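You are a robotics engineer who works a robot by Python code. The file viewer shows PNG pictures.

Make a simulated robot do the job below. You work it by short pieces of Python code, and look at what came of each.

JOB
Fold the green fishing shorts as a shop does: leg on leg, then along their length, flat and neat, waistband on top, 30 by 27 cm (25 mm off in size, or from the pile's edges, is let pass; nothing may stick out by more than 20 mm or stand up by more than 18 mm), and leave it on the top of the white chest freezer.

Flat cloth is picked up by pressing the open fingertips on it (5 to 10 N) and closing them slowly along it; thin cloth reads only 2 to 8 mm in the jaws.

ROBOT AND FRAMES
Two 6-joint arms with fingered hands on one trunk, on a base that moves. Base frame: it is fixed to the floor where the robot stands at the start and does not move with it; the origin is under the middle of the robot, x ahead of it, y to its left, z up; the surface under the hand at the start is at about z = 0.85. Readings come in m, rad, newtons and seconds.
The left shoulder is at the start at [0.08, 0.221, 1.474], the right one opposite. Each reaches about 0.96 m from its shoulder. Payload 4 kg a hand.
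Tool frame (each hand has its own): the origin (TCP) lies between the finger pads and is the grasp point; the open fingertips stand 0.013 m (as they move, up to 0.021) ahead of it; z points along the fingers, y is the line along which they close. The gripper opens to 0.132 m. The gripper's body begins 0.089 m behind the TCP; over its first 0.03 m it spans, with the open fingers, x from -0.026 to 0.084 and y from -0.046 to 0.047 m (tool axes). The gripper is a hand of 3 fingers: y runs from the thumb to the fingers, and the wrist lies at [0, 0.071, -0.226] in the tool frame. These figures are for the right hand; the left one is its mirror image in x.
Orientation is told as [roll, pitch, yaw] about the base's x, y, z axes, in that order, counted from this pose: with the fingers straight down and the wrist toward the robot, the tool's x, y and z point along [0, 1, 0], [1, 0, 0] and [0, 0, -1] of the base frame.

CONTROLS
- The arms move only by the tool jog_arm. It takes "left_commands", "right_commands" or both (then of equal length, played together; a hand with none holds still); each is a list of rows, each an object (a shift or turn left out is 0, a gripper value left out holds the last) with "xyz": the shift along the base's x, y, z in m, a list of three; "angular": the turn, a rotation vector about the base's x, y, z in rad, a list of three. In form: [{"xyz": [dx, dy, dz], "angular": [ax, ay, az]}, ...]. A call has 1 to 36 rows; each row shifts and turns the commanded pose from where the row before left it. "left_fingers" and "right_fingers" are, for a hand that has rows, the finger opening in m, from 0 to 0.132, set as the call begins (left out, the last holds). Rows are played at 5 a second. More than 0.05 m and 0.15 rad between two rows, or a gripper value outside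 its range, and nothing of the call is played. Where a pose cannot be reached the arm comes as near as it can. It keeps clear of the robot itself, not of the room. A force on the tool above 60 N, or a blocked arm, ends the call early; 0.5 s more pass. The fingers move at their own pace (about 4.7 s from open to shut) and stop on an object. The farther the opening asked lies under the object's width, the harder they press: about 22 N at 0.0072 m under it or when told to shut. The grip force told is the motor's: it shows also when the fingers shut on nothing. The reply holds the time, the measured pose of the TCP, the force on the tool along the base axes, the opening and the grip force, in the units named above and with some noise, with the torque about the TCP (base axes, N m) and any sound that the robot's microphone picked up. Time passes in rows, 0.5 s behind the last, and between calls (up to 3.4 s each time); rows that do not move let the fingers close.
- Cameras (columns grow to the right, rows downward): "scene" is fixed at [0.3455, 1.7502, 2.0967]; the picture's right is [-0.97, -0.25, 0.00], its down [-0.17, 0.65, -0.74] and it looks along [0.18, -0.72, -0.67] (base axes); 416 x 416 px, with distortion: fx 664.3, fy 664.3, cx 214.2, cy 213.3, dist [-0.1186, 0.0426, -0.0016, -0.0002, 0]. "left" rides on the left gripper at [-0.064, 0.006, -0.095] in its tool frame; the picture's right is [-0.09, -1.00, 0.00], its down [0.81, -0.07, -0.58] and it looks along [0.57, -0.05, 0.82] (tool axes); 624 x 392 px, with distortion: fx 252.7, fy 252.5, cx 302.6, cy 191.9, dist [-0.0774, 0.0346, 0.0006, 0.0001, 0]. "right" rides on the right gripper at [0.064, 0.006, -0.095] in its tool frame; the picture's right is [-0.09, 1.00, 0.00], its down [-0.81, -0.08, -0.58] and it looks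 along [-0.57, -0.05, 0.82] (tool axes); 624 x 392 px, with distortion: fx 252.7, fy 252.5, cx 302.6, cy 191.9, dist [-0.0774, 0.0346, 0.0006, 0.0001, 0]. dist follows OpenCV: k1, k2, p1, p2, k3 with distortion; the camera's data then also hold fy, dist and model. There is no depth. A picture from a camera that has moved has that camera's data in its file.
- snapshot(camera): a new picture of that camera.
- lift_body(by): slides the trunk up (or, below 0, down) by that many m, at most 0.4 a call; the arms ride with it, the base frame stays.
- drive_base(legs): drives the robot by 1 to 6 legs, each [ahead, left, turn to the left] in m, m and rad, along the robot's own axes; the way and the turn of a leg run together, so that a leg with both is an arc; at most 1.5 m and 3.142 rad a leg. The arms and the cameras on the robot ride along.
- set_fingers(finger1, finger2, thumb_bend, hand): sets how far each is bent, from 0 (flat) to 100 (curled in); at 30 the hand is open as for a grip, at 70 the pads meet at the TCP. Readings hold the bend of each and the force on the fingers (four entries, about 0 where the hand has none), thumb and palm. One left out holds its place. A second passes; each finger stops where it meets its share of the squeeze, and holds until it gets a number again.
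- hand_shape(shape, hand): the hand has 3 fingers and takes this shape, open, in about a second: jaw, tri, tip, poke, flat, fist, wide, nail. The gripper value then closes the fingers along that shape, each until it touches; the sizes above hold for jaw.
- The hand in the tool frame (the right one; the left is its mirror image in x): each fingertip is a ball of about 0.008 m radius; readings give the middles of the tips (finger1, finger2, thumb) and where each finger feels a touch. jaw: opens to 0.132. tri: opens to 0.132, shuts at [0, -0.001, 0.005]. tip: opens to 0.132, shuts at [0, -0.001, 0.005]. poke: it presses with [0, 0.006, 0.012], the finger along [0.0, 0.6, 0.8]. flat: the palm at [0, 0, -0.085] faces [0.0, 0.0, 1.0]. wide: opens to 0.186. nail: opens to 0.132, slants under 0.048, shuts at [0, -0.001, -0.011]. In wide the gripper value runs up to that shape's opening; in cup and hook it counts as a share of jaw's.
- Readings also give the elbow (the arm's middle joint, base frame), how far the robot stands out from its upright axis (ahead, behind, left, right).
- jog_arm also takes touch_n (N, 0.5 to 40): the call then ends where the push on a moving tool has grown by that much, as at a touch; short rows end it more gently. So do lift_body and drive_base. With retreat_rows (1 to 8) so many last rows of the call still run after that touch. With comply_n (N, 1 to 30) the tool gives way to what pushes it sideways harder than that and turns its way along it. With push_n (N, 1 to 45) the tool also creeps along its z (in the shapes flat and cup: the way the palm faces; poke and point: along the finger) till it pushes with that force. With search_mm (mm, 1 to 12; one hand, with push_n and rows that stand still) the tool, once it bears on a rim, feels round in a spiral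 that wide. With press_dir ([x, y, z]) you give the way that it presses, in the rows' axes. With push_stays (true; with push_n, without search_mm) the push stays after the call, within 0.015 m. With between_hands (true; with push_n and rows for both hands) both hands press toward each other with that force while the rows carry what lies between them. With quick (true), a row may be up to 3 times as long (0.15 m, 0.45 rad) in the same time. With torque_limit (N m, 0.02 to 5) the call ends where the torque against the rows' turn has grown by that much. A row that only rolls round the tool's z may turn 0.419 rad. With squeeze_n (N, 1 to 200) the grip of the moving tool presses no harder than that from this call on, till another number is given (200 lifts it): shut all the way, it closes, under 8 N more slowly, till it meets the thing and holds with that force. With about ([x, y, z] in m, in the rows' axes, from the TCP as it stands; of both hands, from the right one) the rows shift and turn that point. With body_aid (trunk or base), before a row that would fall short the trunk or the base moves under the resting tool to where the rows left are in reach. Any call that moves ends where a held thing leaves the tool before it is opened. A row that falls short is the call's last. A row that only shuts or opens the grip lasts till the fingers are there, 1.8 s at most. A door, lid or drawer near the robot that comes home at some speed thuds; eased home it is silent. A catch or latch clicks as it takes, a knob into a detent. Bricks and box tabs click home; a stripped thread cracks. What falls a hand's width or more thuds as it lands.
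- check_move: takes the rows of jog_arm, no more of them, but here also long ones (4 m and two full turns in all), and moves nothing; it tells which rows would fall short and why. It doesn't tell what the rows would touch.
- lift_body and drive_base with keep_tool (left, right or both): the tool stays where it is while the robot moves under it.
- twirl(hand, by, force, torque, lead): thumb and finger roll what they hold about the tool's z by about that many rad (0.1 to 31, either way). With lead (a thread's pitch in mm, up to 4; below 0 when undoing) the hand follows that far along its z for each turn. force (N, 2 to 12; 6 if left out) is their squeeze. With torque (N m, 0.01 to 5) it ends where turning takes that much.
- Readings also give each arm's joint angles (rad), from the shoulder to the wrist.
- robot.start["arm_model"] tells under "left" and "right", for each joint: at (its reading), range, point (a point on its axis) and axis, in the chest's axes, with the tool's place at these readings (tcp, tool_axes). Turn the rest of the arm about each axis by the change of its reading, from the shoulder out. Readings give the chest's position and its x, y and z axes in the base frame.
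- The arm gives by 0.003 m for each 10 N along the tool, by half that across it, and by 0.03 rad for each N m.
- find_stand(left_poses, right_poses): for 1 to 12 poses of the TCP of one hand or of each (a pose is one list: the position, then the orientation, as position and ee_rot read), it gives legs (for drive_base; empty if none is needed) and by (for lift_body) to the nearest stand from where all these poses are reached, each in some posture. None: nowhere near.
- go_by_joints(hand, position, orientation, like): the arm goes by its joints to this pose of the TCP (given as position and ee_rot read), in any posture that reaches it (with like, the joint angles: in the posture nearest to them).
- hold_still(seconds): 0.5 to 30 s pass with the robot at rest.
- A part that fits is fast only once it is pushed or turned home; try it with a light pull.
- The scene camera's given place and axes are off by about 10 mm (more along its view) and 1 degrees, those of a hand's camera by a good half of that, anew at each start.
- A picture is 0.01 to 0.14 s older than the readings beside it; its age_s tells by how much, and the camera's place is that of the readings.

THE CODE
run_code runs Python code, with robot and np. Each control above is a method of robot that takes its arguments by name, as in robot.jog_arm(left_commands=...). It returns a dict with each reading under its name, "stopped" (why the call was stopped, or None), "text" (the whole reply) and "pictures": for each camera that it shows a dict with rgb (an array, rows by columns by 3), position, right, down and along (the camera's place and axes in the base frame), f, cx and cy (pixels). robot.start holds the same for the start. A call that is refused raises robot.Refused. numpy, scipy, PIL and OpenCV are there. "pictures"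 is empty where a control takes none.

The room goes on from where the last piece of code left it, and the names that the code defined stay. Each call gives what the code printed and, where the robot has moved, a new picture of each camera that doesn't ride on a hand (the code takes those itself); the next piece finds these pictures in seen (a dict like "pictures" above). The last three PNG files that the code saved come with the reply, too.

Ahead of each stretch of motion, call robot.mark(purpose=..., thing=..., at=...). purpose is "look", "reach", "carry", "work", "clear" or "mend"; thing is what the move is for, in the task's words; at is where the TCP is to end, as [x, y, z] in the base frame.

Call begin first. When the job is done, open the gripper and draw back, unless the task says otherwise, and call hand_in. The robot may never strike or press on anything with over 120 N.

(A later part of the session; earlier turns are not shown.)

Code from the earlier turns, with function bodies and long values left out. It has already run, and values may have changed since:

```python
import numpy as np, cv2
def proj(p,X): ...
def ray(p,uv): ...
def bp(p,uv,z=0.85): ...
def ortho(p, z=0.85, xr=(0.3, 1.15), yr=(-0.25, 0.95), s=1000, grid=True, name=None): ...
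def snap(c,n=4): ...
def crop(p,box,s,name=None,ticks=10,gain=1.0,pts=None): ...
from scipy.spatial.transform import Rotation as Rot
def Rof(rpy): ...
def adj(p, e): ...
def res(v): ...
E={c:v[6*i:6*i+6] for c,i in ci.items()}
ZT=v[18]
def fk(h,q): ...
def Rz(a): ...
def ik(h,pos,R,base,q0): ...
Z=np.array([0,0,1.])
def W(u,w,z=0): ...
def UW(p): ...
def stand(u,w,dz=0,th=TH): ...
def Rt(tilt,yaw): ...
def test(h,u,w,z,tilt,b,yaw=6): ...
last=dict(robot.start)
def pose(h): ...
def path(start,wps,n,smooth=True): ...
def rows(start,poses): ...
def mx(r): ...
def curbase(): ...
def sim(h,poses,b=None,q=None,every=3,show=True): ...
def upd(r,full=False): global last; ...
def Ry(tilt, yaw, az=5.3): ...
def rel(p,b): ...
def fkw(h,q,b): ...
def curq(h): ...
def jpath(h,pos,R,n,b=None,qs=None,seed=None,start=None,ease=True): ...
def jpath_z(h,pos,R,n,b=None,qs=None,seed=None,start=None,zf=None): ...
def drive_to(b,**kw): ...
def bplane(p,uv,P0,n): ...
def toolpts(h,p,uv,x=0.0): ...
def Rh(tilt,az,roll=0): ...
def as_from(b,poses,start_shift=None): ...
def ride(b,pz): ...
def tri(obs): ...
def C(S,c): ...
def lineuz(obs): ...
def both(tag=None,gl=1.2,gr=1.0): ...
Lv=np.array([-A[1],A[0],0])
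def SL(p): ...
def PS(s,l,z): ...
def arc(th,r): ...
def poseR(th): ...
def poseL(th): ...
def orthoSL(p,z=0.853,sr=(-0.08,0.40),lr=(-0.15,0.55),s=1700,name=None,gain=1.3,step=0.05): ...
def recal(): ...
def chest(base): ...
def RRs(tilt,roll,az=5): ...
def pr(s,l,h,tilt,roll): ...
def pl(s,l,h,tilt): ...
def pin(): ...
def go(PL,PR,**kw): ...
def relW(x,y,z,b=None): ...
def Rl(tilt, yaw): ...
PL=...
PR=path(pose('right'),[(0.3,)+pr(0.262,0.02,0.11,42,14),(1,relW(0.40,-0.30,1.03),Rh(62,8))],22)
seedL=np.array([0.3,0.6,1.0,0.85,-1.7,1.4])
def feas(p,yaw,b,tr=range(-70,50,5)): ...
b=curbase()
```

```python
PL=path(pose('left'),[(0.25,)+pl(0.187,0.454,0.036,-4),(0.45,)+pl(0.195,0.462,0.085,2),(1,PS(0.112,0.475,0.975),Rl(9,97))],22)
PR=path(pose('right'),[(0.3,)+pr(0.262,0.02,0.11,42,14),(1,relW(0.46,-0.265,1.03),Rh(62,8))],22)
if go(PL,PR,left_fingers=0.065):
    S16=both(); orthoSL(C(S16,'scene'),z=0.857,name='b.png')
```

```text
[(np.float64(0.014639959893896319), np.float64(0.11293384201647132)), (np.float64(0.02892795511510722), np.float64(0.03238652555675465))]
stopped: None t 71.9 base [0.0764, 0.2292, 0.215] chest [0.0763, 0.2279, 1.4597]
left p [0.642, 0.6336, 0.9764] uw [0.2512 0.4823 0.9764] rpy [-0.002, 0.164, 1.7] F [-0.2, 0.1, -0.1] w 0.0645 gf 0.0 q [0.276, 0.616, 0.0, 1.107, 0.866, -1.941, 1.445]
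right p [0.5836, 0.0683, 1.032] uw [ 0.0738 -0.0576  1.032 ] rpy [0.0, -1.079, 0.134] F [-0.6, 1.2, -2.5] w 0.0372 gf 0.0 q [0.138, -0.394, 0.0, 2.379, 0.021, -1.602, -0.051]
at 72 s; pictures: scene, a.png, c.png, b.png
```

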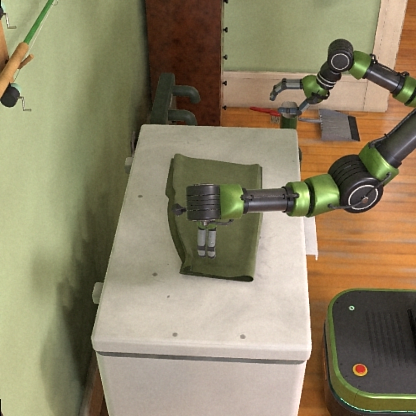

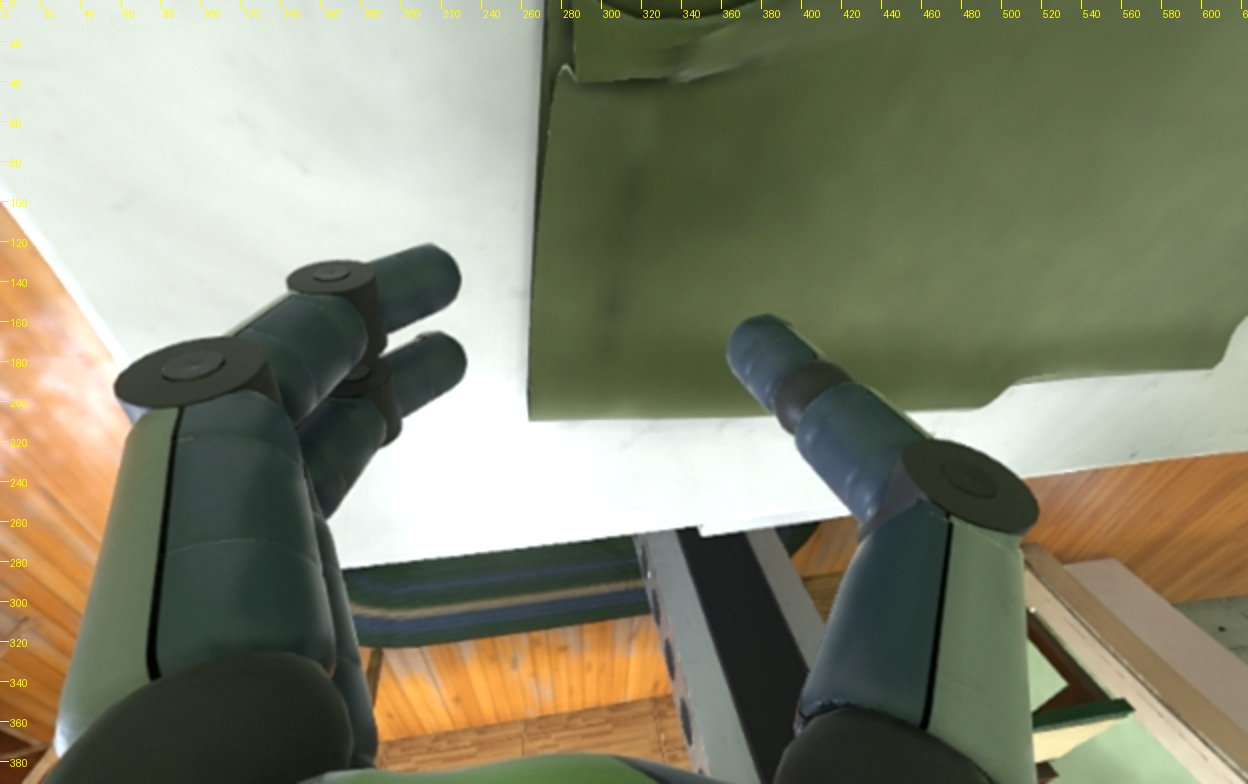

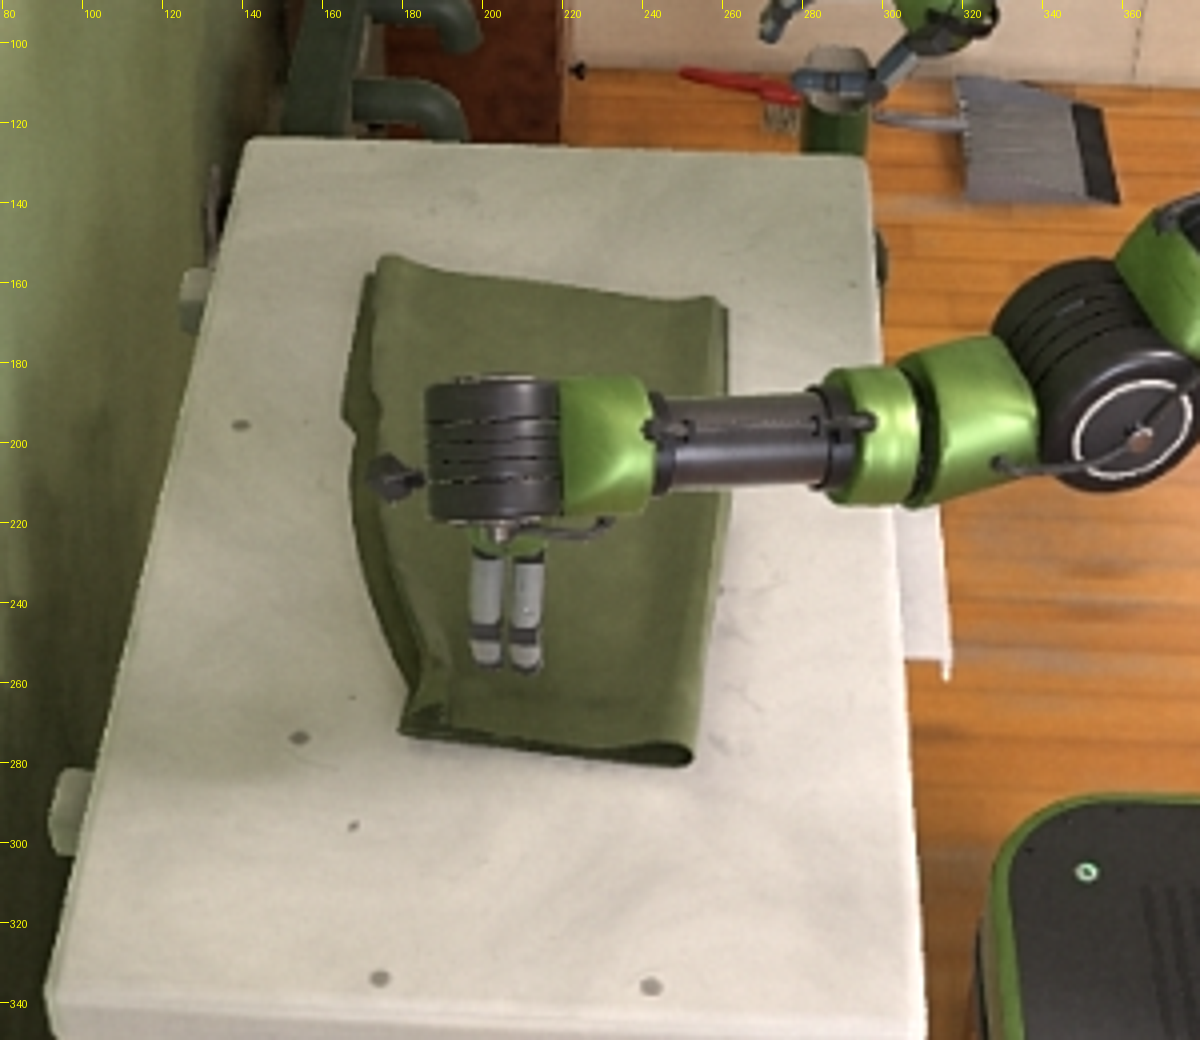

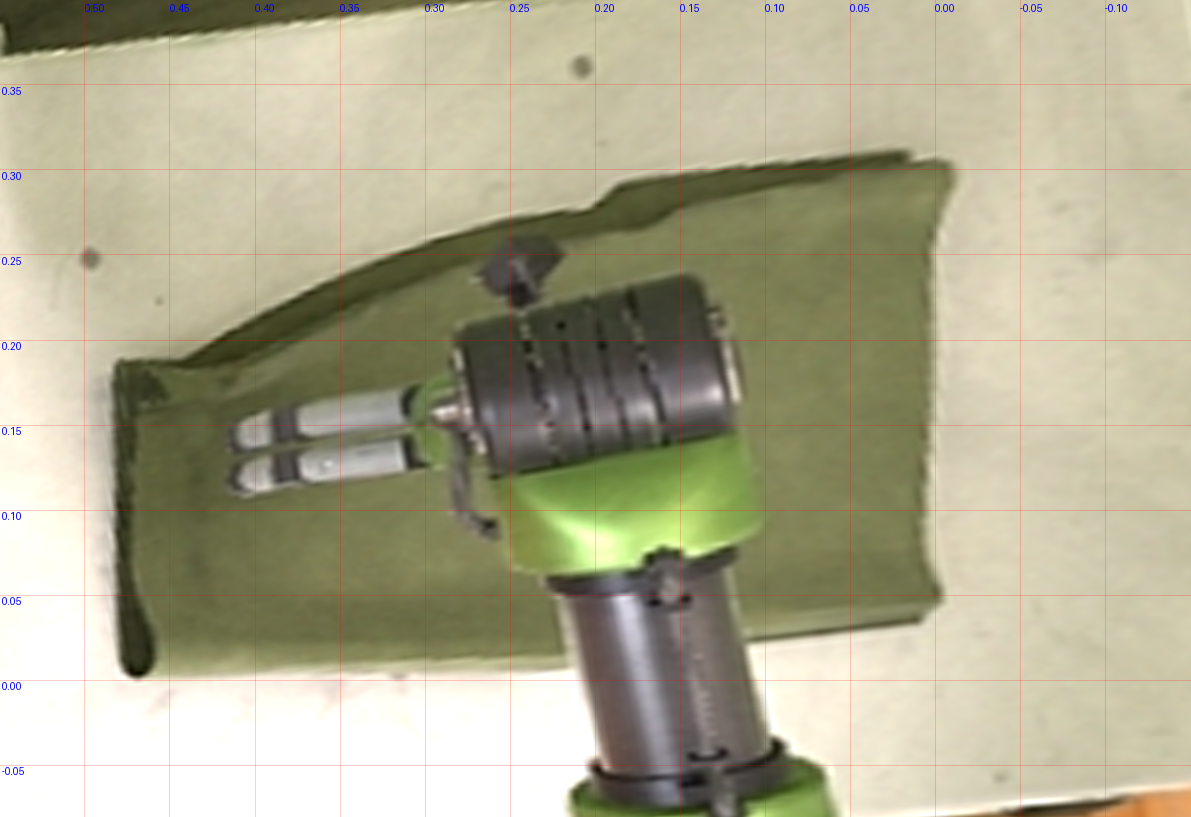

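```python
Sx=snap('scene',10); Lx=snap('left',6); Rx=snap('right',3)
crop(Sx,(165,235,265,295),12,'a.png',gain=1.9)
crop(Lx,(250,0,420,110),7,'b.png',gain=1.9)
orthoSL(adj(Lx,E['left']),z=0.86,sr=(-0.04,0.22),lr=(0.05,0.52),s=2600,name='c.png',gain=1.5)
```

```text
at 72 s; pictures: a.png, b.png, c.png
```

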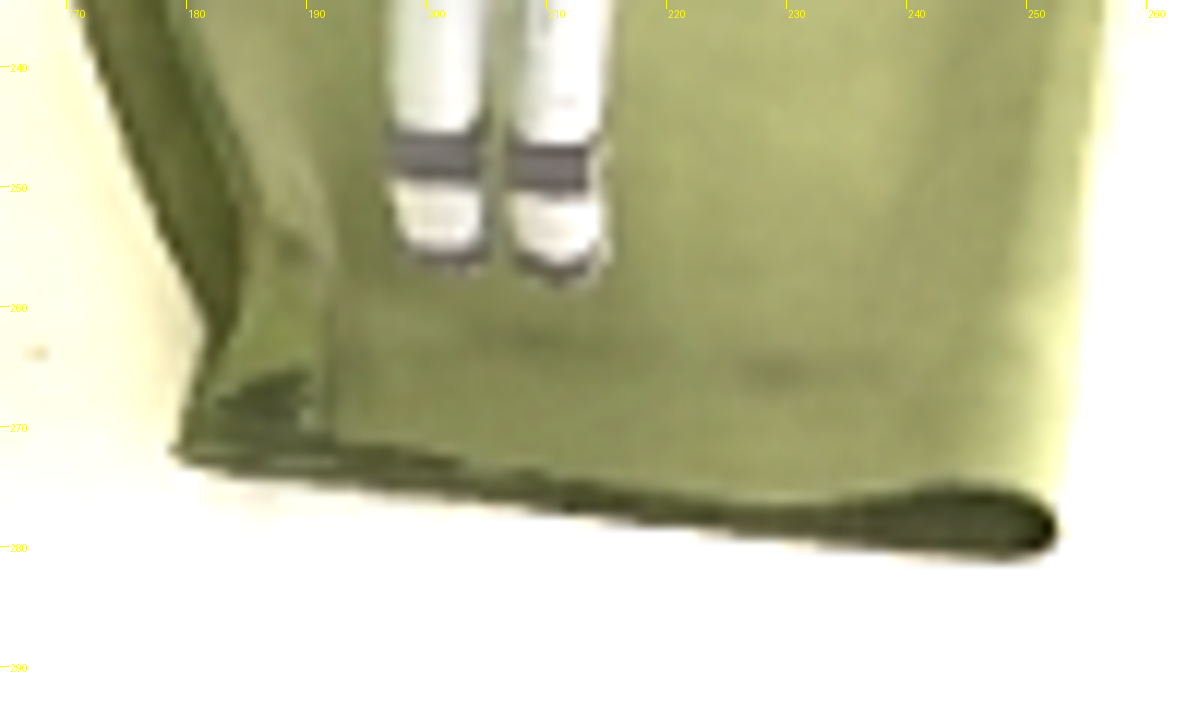

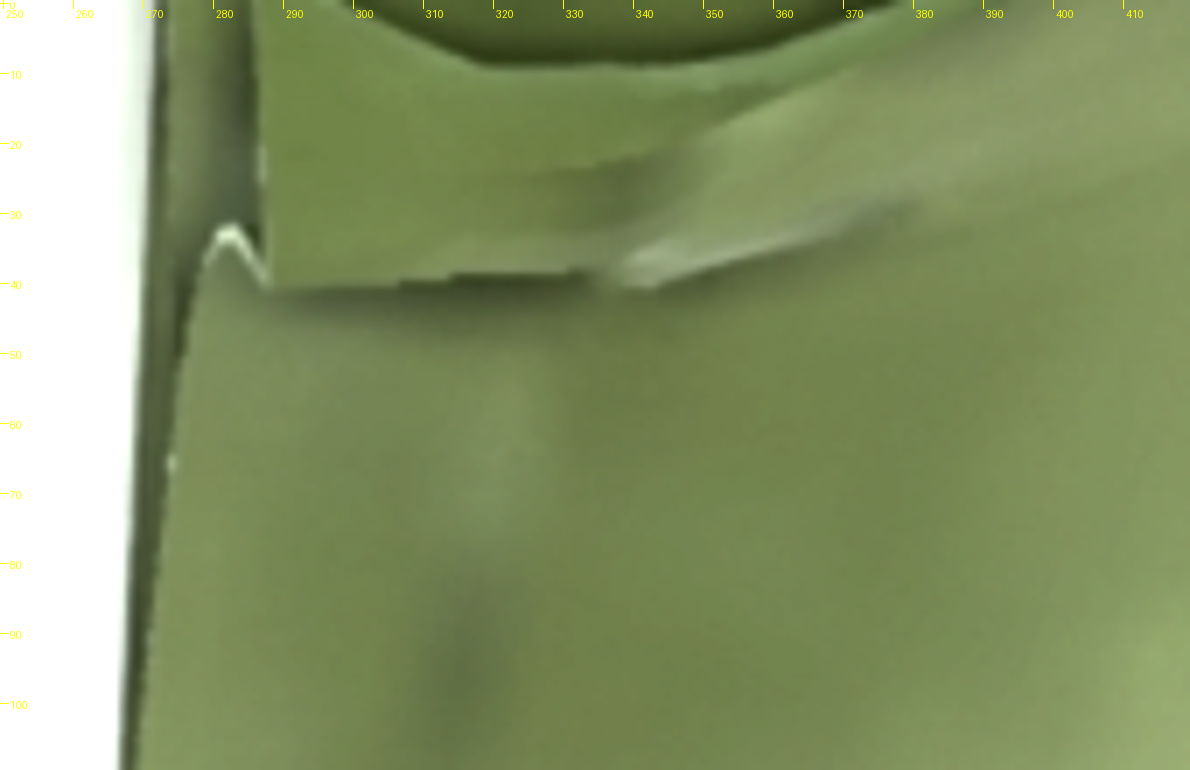

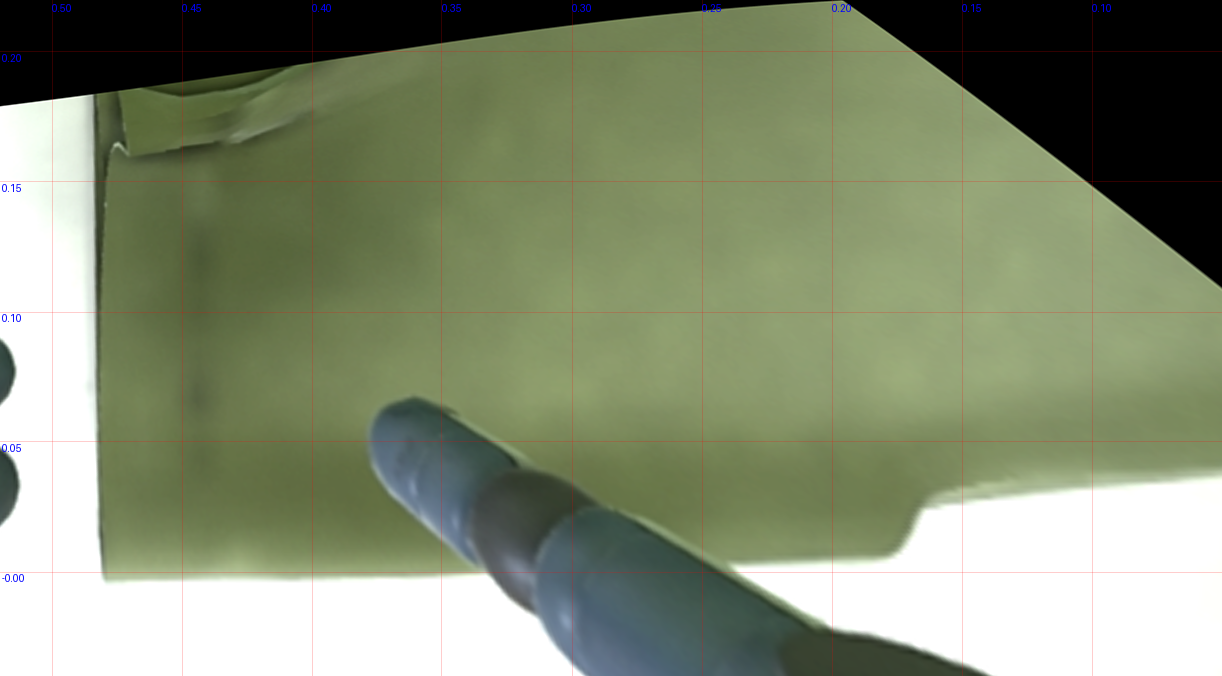

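```python
lc=adj(Lx,E['left']); sc=adj(Sx,E['scene'])
for nm,a,b_ in [('apex',(287.5,40.5),(189.7,265.5)),('valley',(281,33),(190,270.5)),('centre nose',(263.7,209),(252.5,278))]:
    X,e=tri([(lc,a),(sc,b_)]); print(nm,SL(X)-[0,0,ZT],e)
# profile in the plane of the waist edge
for nm,uv in [('apex',(189.7,265.5)),('bulge',(182,268.5)),('top mid',(215,274.3)),('bottom mid',(215,277)),('loop top',(244,274.8)),('loop bottom',(247,281)),('far bottom',(183,273.5))]:
    print(nm,SL(bplane(sc,[uv],PS(0,0.477,0),Lv))[0]-[0,0,ZT])
print('lower edge (left cam)',SL(bp(lc,[(270,0),(267,60),(265,120)],ZT+.002)))
print('upper edge (left cam)',SL(bp(lc,[(276,45),(270,90),(267,120),(265,160)],ZT+.010)))
crop(Rx,(0,0,624,392),2,'a.png',ticks=20,gain=1.2)
```

```text
apex [0.1615 0.4732 0.0321] [0.0002, 0.0002]
valley [0.1627 0.4759 0.016 ] [0.002, 0.002]
centre nose [0.003  0.4802 0.0216] [0.0022, 0.0022]
apex [0.1609 0.477  0.036 ]
bulge [0.1809 0.477  0.0214]
top mid [0.0965 0.477  0.0162]
bottom mid [0.0964 0.477  0.0063]
loop top [0.0236 0.477  0.0283]
loop bottom [0.0151 0.477  0.0072]
far bottom [0.1787 0.477  0.0034]
lower edge (left cam) [[0.184  0.4849 0.8499]
 [0.1437 0.4847 0.8499]
 [0.0934 0.4836 0.8499]]
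upper edge (left cam) [[0.1559 0.4789 0.8579]
 [0.1222 0.4813 0.8579]
 [0.0963 0.4823 0.8579]
 [0.0565 0.4821 0.8579]]
at 72 s; pictures: a.png
```

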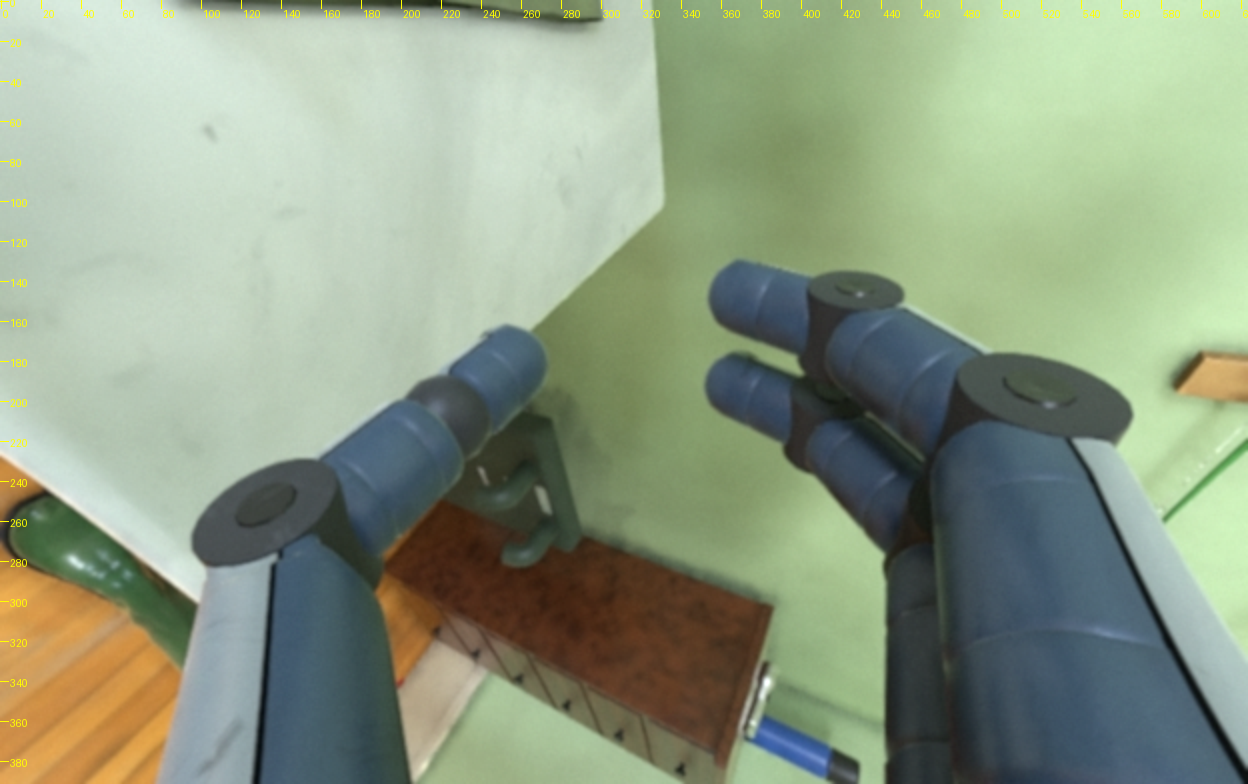

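```python
thL=np.array([0,-0.0415,0.004]); print(last['left_fingertips'])
RS=Rl(-12,97)
def pt(s,l,z,R_=RS): return PS(s,l,z)-R_@thL,R_
PL=path(pose('left'),[(0.36,)+pt(0.122,0.456,0.885),(0.48,)+pt(0.140,0.457,0.869),(0.64,)+pt(0.167,0.457,0.869),(0.78,)+pt(0.188,0.457,0.872),(0.88,)+pt(0.203,0.457,0.875),(1,)+pt(0.205,0.457,0.905)],26)
robot.mark(purpose='mend',thing='shorts: pleat at the upper waist corner',at=[float(x) for x in PL[-1][0]])
if go(PL,None):
    S17=both(); crop(snap('scene',8),(160,235,265,295),11,'b.png',gain=1.9)
```

```text
[[-0.0127, 0.0395, 0.0065], [0.0119, 0.0401, 0.005], [-0.0002, -0.0407, 0.0047]]
[(np.float64(0.013404029740096716), np.float64(0.03990484479419811))]
left hand would fall short: row 20, 21, 22 (row 20: the arm is stretched; short by 0.005 m and 0.0 rad; the last pose is in reach with the trunk moved by -0.05 m; with body_aid the robot looks for a place from which the rows are in reach)
left fingertips at the last pose, as now bent (base frame): [[0.737, 0.705, 0.92], [0.713, 0.702, 0.921], [0.734, 0.624, 0.905]]
at 72 s; pictures: scene
```

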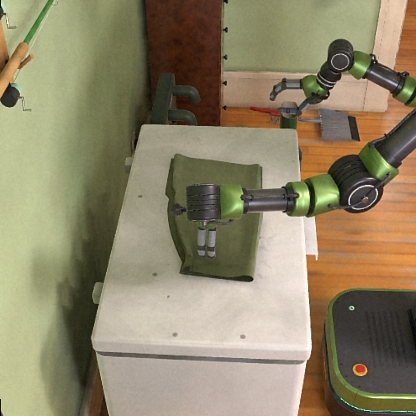

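```python
RS=Rot.from_rotvec(-Lv*np.radians(12)).as_matrix()@Rl(-12,97); print(RS[:,2])
def pt(s,l,z): return PS(s,l,z)-RS@thL,RS
PL=path(pose('left'),[(0.36,)+pt(0.122,0.456,0.885),(0.48,)+pt(0.140,0.457,0.869),(0.64,)+pt(0.167,0.457,0.869),(0.78,)+pt(0.188,0.457,0.872),(0.88,)+pt(0.203,0.457,0.875),(1,)+pt(0.205,0.457,0.905)],26)
if go(PL,None):
    S17=both(); crop(snap('scene',8),(160,235,265,295),11,'b.png',gain=1.9)
```

```text
[ 0.1773  0.2252 -0.9581]
[(np.float64(0.013404029740096716), np.float64(0.04492661995647181))]
stopped: None t 77.5 base [0.0764, 0.2292, 0.215] chest [0.0755, 0.2275, 1.4597]
left p [0.7267, 0.6636, 0.9176] uw [0.3404 0.4936 0.9176] rpy [-0.213, -0.201, 1.731] F [-0.6, 0.5, -0.5] w 0.0645 gf 0.1 q [0.154, 0.698, 0.0, 0.845, 0.529, -1.485, 1.236]
right p [0.5828, 0.068, 1.0323] uw [ 0.0729 -0.0577  1.0323] rpy [0.0, -1.079, 0.133] F [-0.6, 1.4, -2.6] w 0.0372 gf 0.0 q [0.136, -0.394, 0.0, 2.381, 0.021, -1.602, -0.051]
at 77 s; pictures: scene, a.png, c.png, b.png
```

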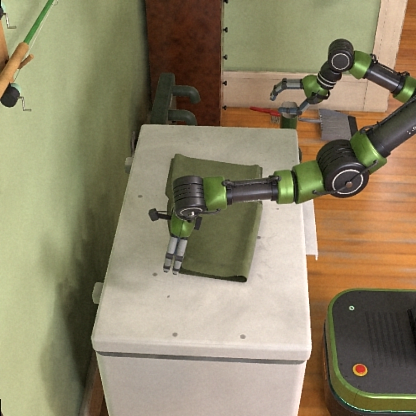

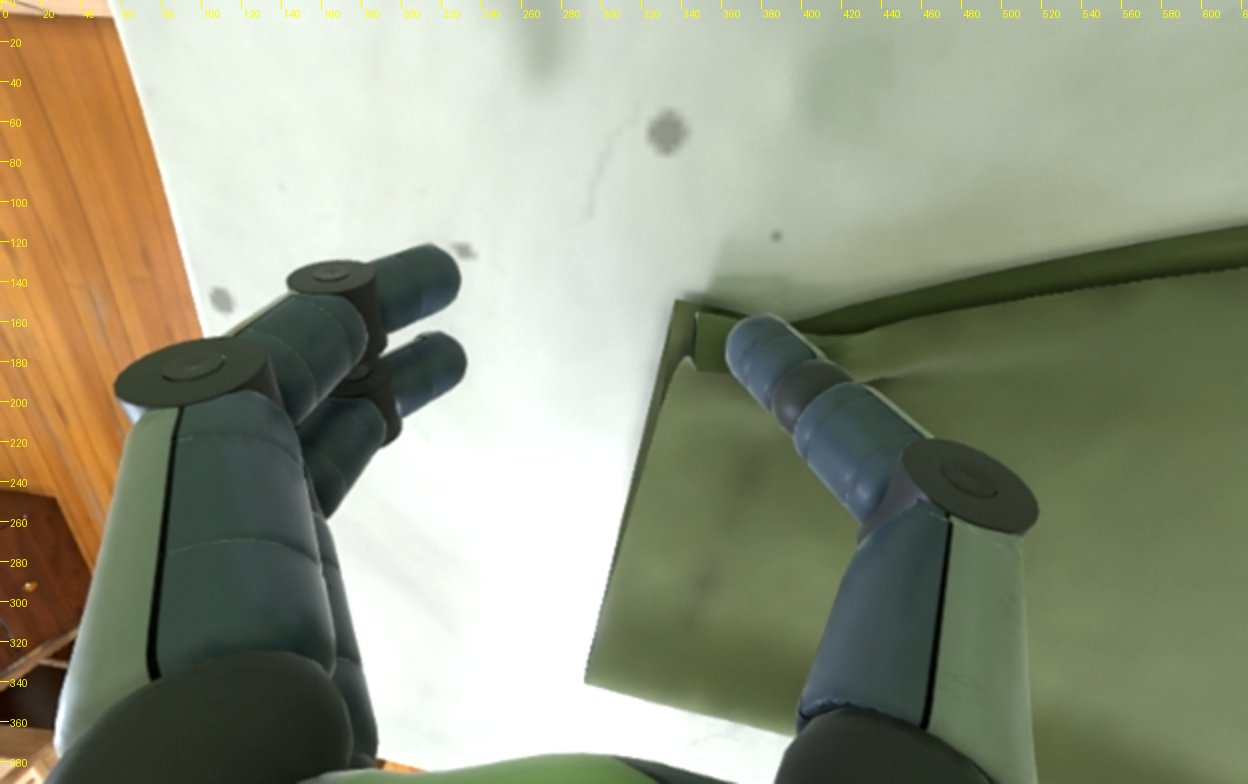

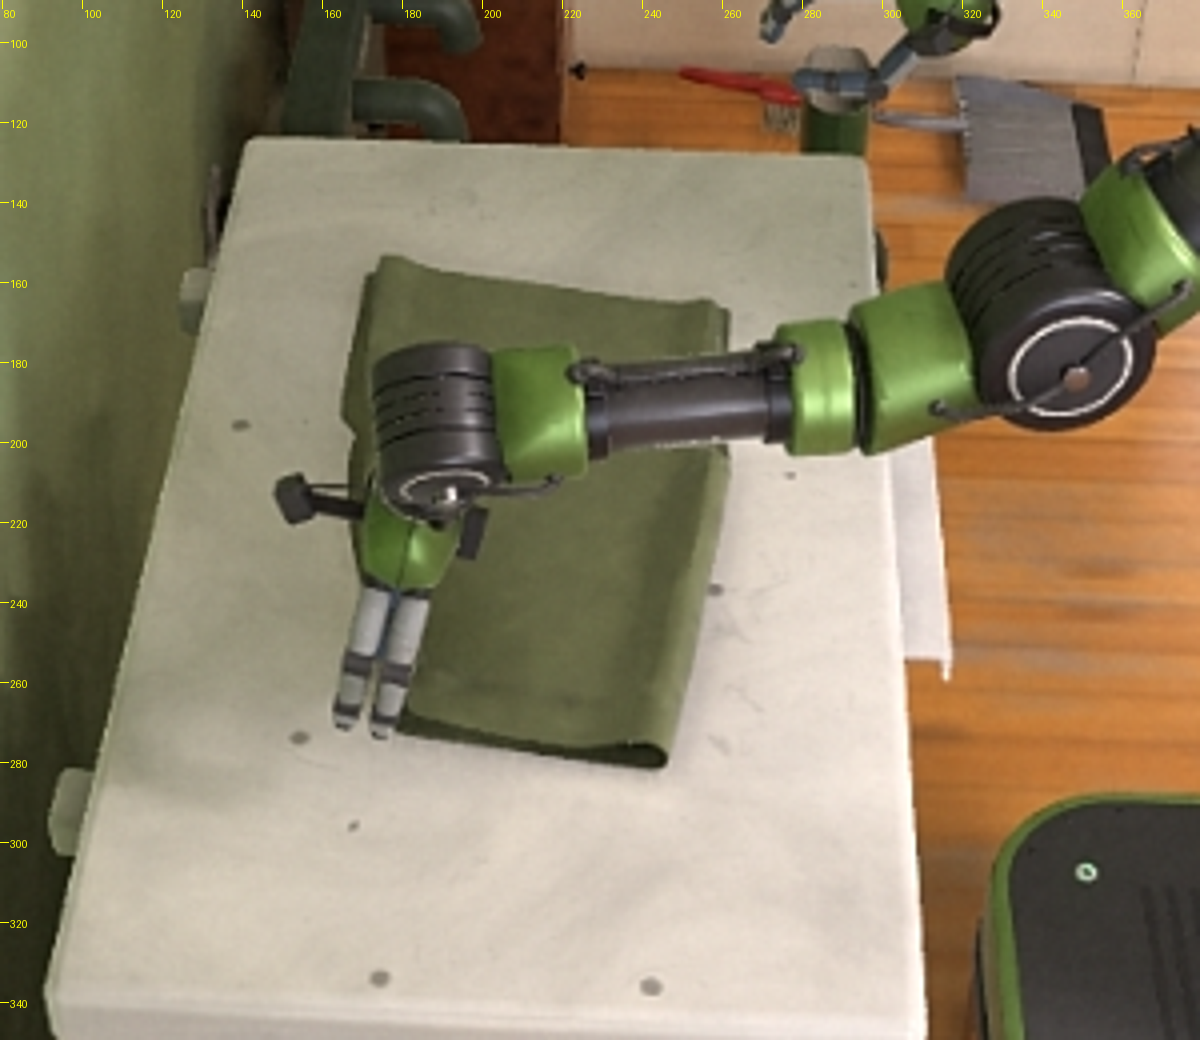

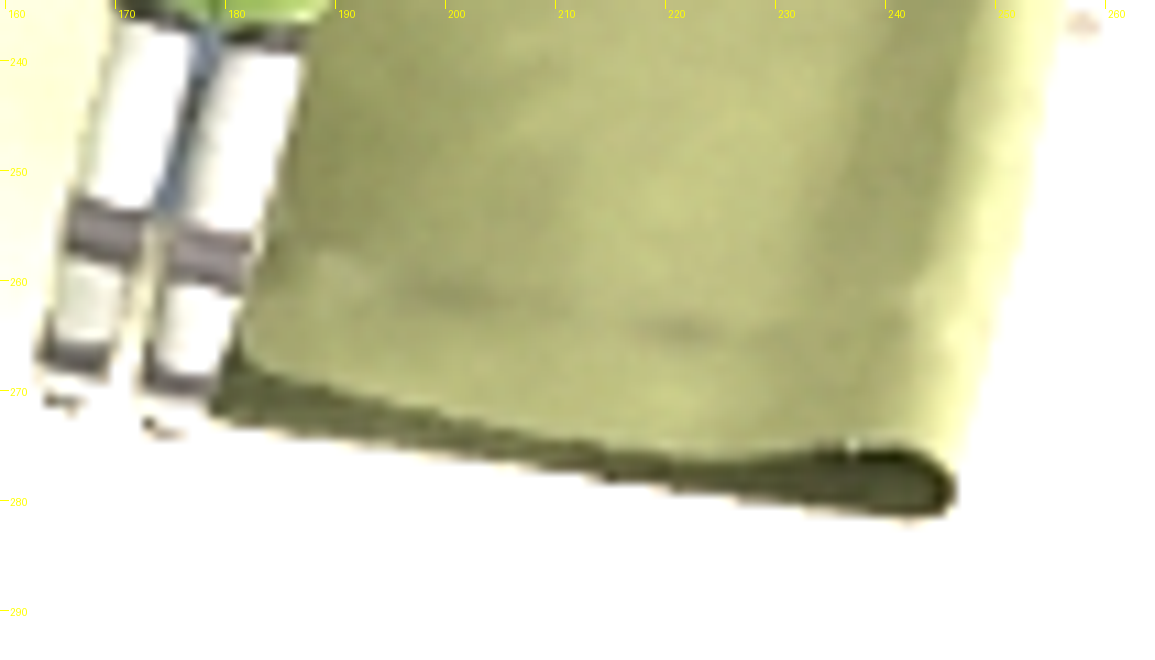

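```python
Lx=snap('left',6); lc=adj(Lx,E['left'])
crop(Lx,(310,130,480,240),7,'a.png',gain=1.8)
orthoSL(lc,z=0.858,sr=(-0.04,0.32),lr=(0.15,0.55),s=2600,name='b.png',gain=1.4)
orthoSL(C(S17,'scene'),z=0.855,name='c.png')
```

```text
at 77 s; pictures: a.png, b.png, c.png
```

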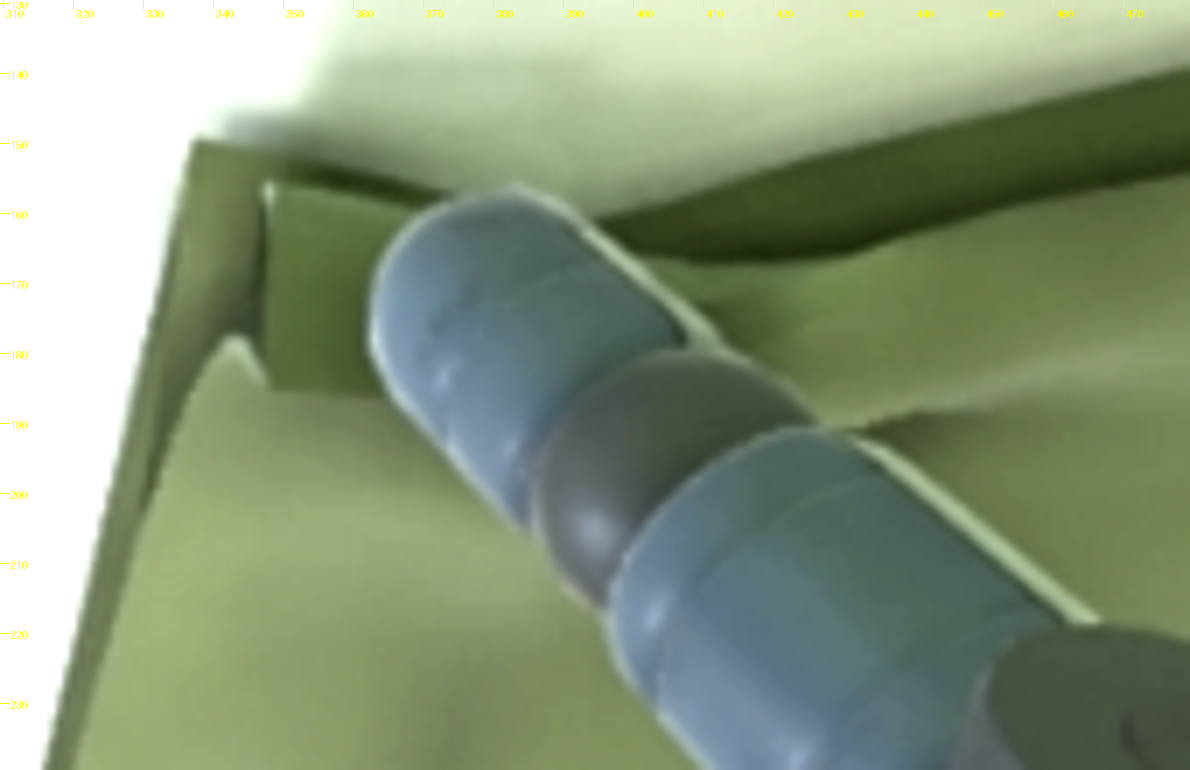

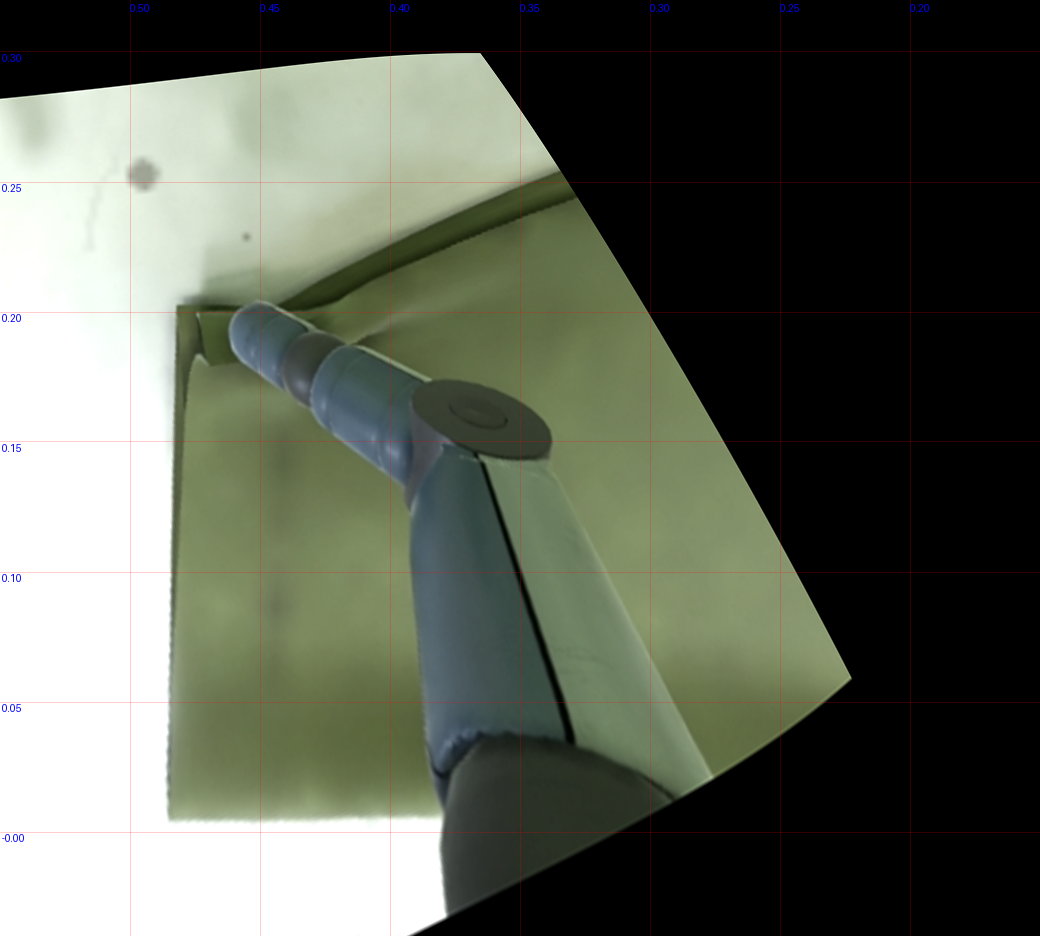

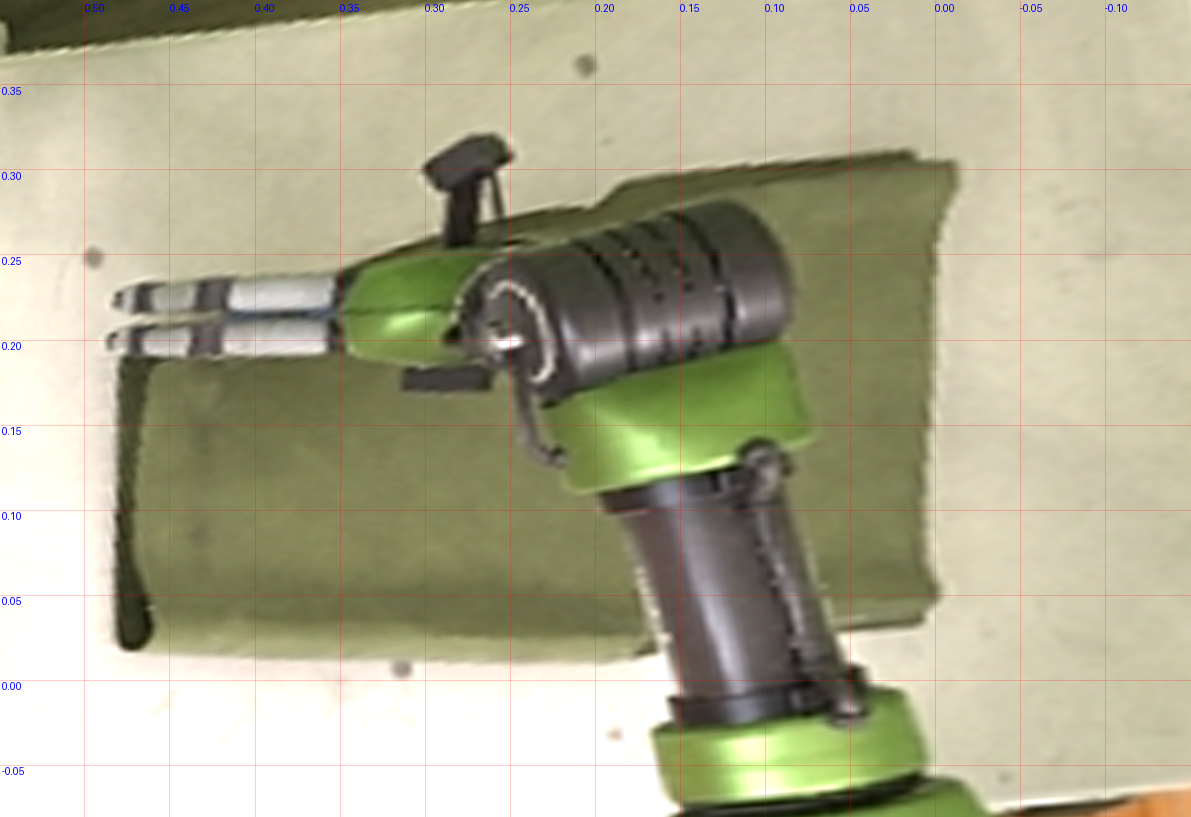

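```python
RS=Rot.from_rotvec(-Lv*np.radians(8)).as_matrix()@Rl(-14,97)
PL=path(pose('left'),[(0.5,)+pt(0.187,0.455,0.893),(1,)+pt(0.186,0.455,0.874)],7)
robot.mark(purpose='mend',thing='shorts: pleat at the upper waist corner',at=[float(x) for x in PL[-1][0]])
if go(PL,None):
    upd(robot.jog_arm(left_commands=[{}]*10,push_n=12,press_dir=[0,0,-1]))
    p,R_=pose('left'); print('thumb',SL(p+R_@np.array(last['left_fingertips'][2])))
    S18=both(); crop(S18['left'],(280,110,520,260),5,'b.png',gain=1.8)
```

```text
[(np.float64(0.007189975003000587), np.float64(0.02225548165734247))]
stopped: None t 79.2 base [0.0764, 0.2292, 0.215] chest [0.0757, 0.2276, 1.4597]
left p [0.7094, 0.6591, 0.887] uw [0.3225 0.4928 0.887 ] rpy [-0.141, -0.236, 1.724] F [-0.1, -0.1, 0.0] w 0.0645 gf 0.1 q [0.138, 0.702, 0.0, 0.757, 0.482, -1.452, 1.248]
right p [0.583, 0.0681, 1.0323] uw [ 0.0731 -0.0577  1.0323] rpy [0.0, -1.079, 0.134] F [-0.4, 1.5, -2.6] w 0.0372 gf 0.0 q [0.136, -0.394, 0.0, 2.381, 0.021, -1.602, -0.051]
stopped: None t 81.5 base [0.0764, 0.2292, 0.215] chest [0.0732, 0.2261, 1.4597]
left p [0.7105, 0.6578, 0.8784] uw [0.3233 0.4913 0.8784] rpy [-0.148, -0.222, 1.723] F [-2.9, -1.0, 11.7] w 0.0639 gf 0.1 q [0.143, 0.73, 0.0, 0.677, 0.501, -1.408, 1.215]
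right p [0.582, 0.0673, 1.0325] uw [ 0.072  -0.0582  1.0325] rpy [0.002, -1.079, 0.133] F [-0.4, 1.4, -2.7] w 0.0372 gf 0.1 q [0.136, -0.393, 0.0, 2.377, 0.021, -1.604, -0.051]
thumb [0.187  0.4539 0.8649]
at 81 s; pictures: scene, a.png, c.png, b.png
```

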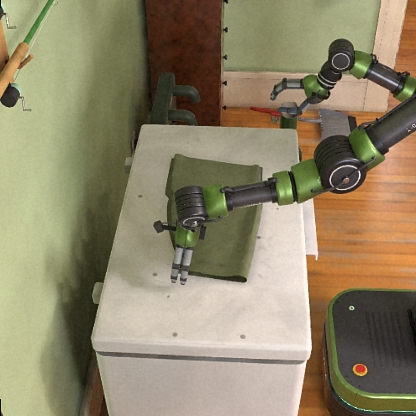

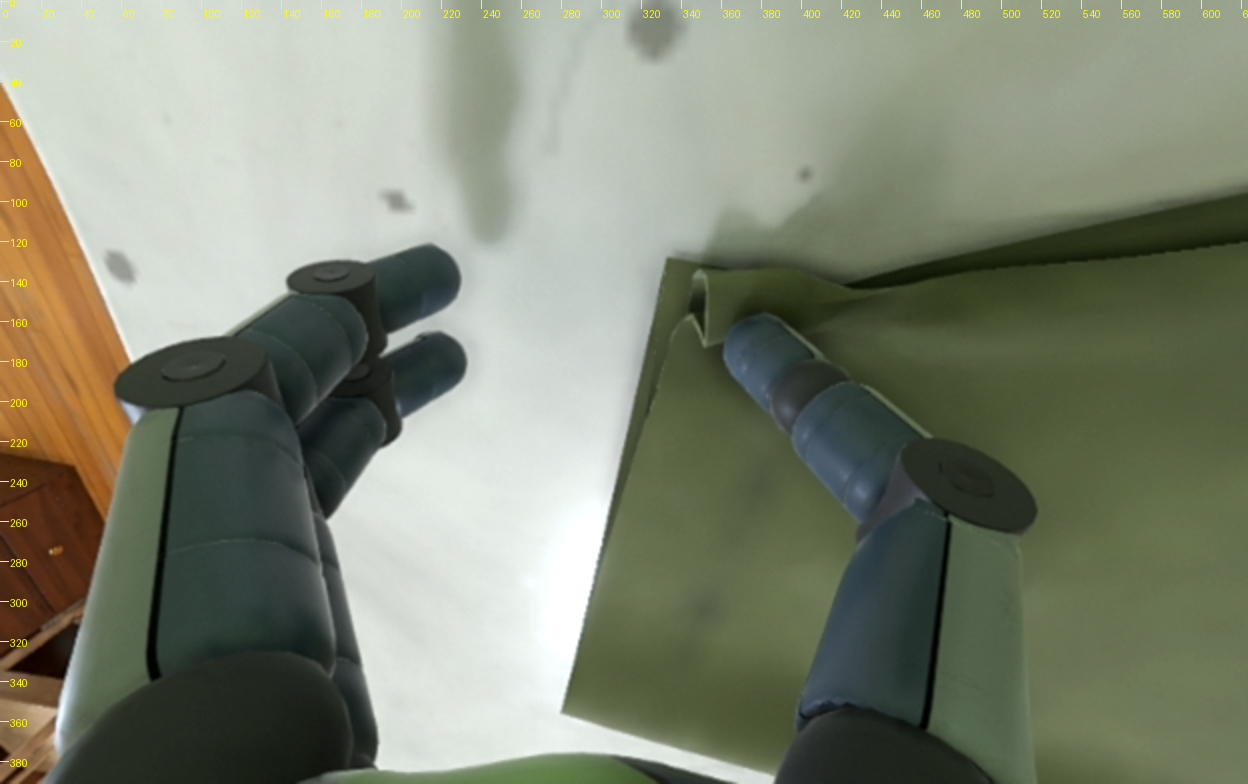

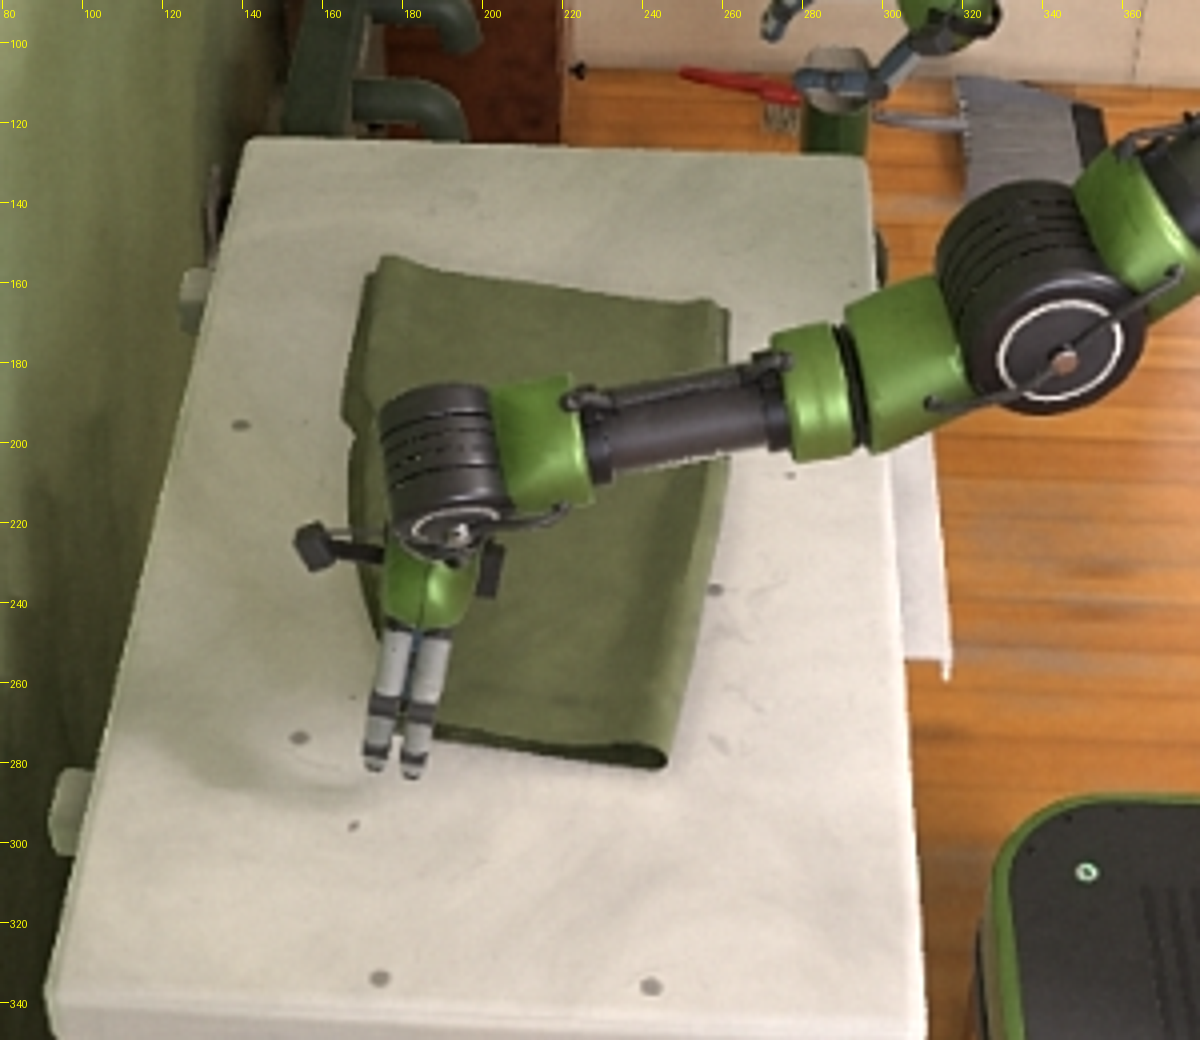

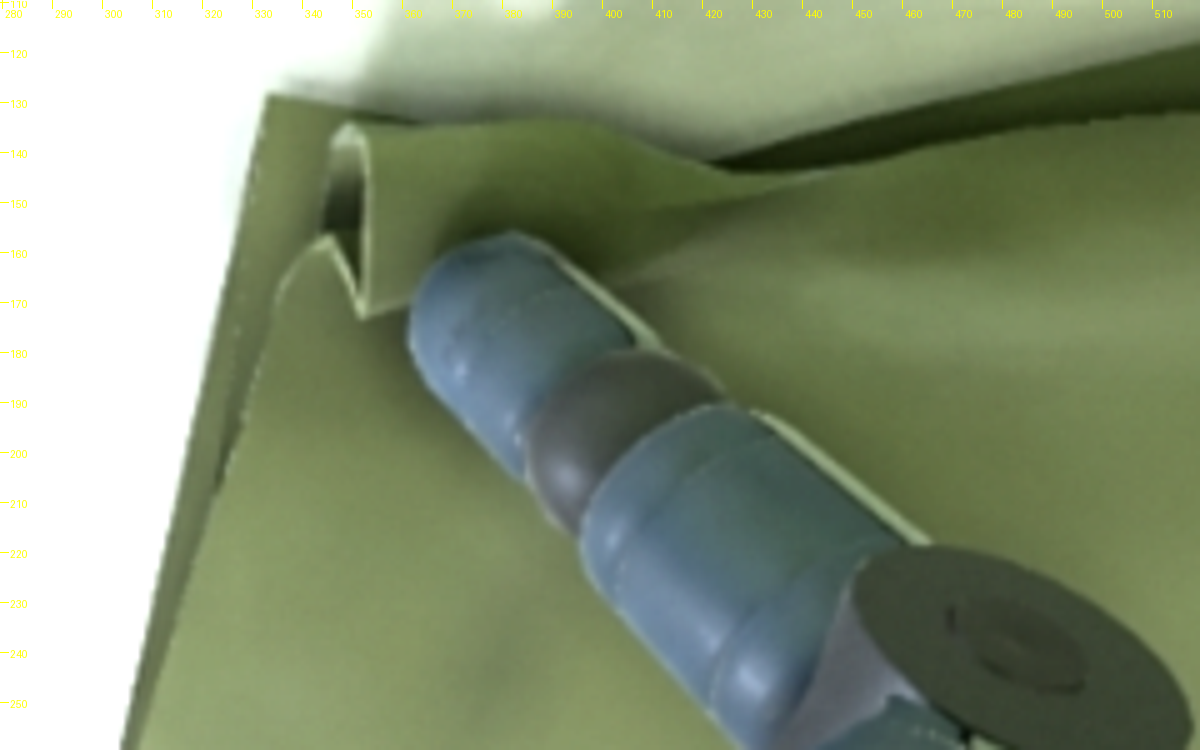

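```python
p,R_=pose('left')
PL=path(pose('left'),[(0.35,p+Z*0.032,R_),(0.7,PS(0.135,0.468,0.915),Rl(3,96)),(1,PS(0.116,0.459,0.897),Rl(8,95))],13)
robot.mark(purpose='reach',thing='waistband of the shorts',at=[float(x) for x in PS(0.116,0.459,0.866)])
if go(PL,None,left_fingers=0.055):
    S19=both(); crop(snap('scene',8),(160,235,265,295),11,'b.png',gain=1.9)
```

```text
[(np.float64(0.01595661138698315), np.float64(0.06883077741677374))]
stopped: None t 84.6 base [0.0764, 0.2292, 0.215] chest [0.0755, 0.2277, 1.4597]
left p [0.645, 0.6199, 0.8904] uw [0.2513 0.4683 0.8904] rpy [0.005, 0.119, 1.662] F [-0.4, 0.0, -0.2] w 0.0549 gf 0.0 q [0.234, 0.639, 0.0, 0.826, 0.766, -1.756, 1.244]
right p [0.5829, 0.0681, 1.0324] uw [ 0.073  -0.0576  1.0324] rpy [0.0, -1.079, 0.134] F [-0.7, 0.5, -3.2] w 0.0372 gf 0.0 q [0.136, -0.394, 0.0, 2.379, 0.021, -1.604, -0.051]
at 85 s; pictures: scene, a.png, c.png, b.png
```

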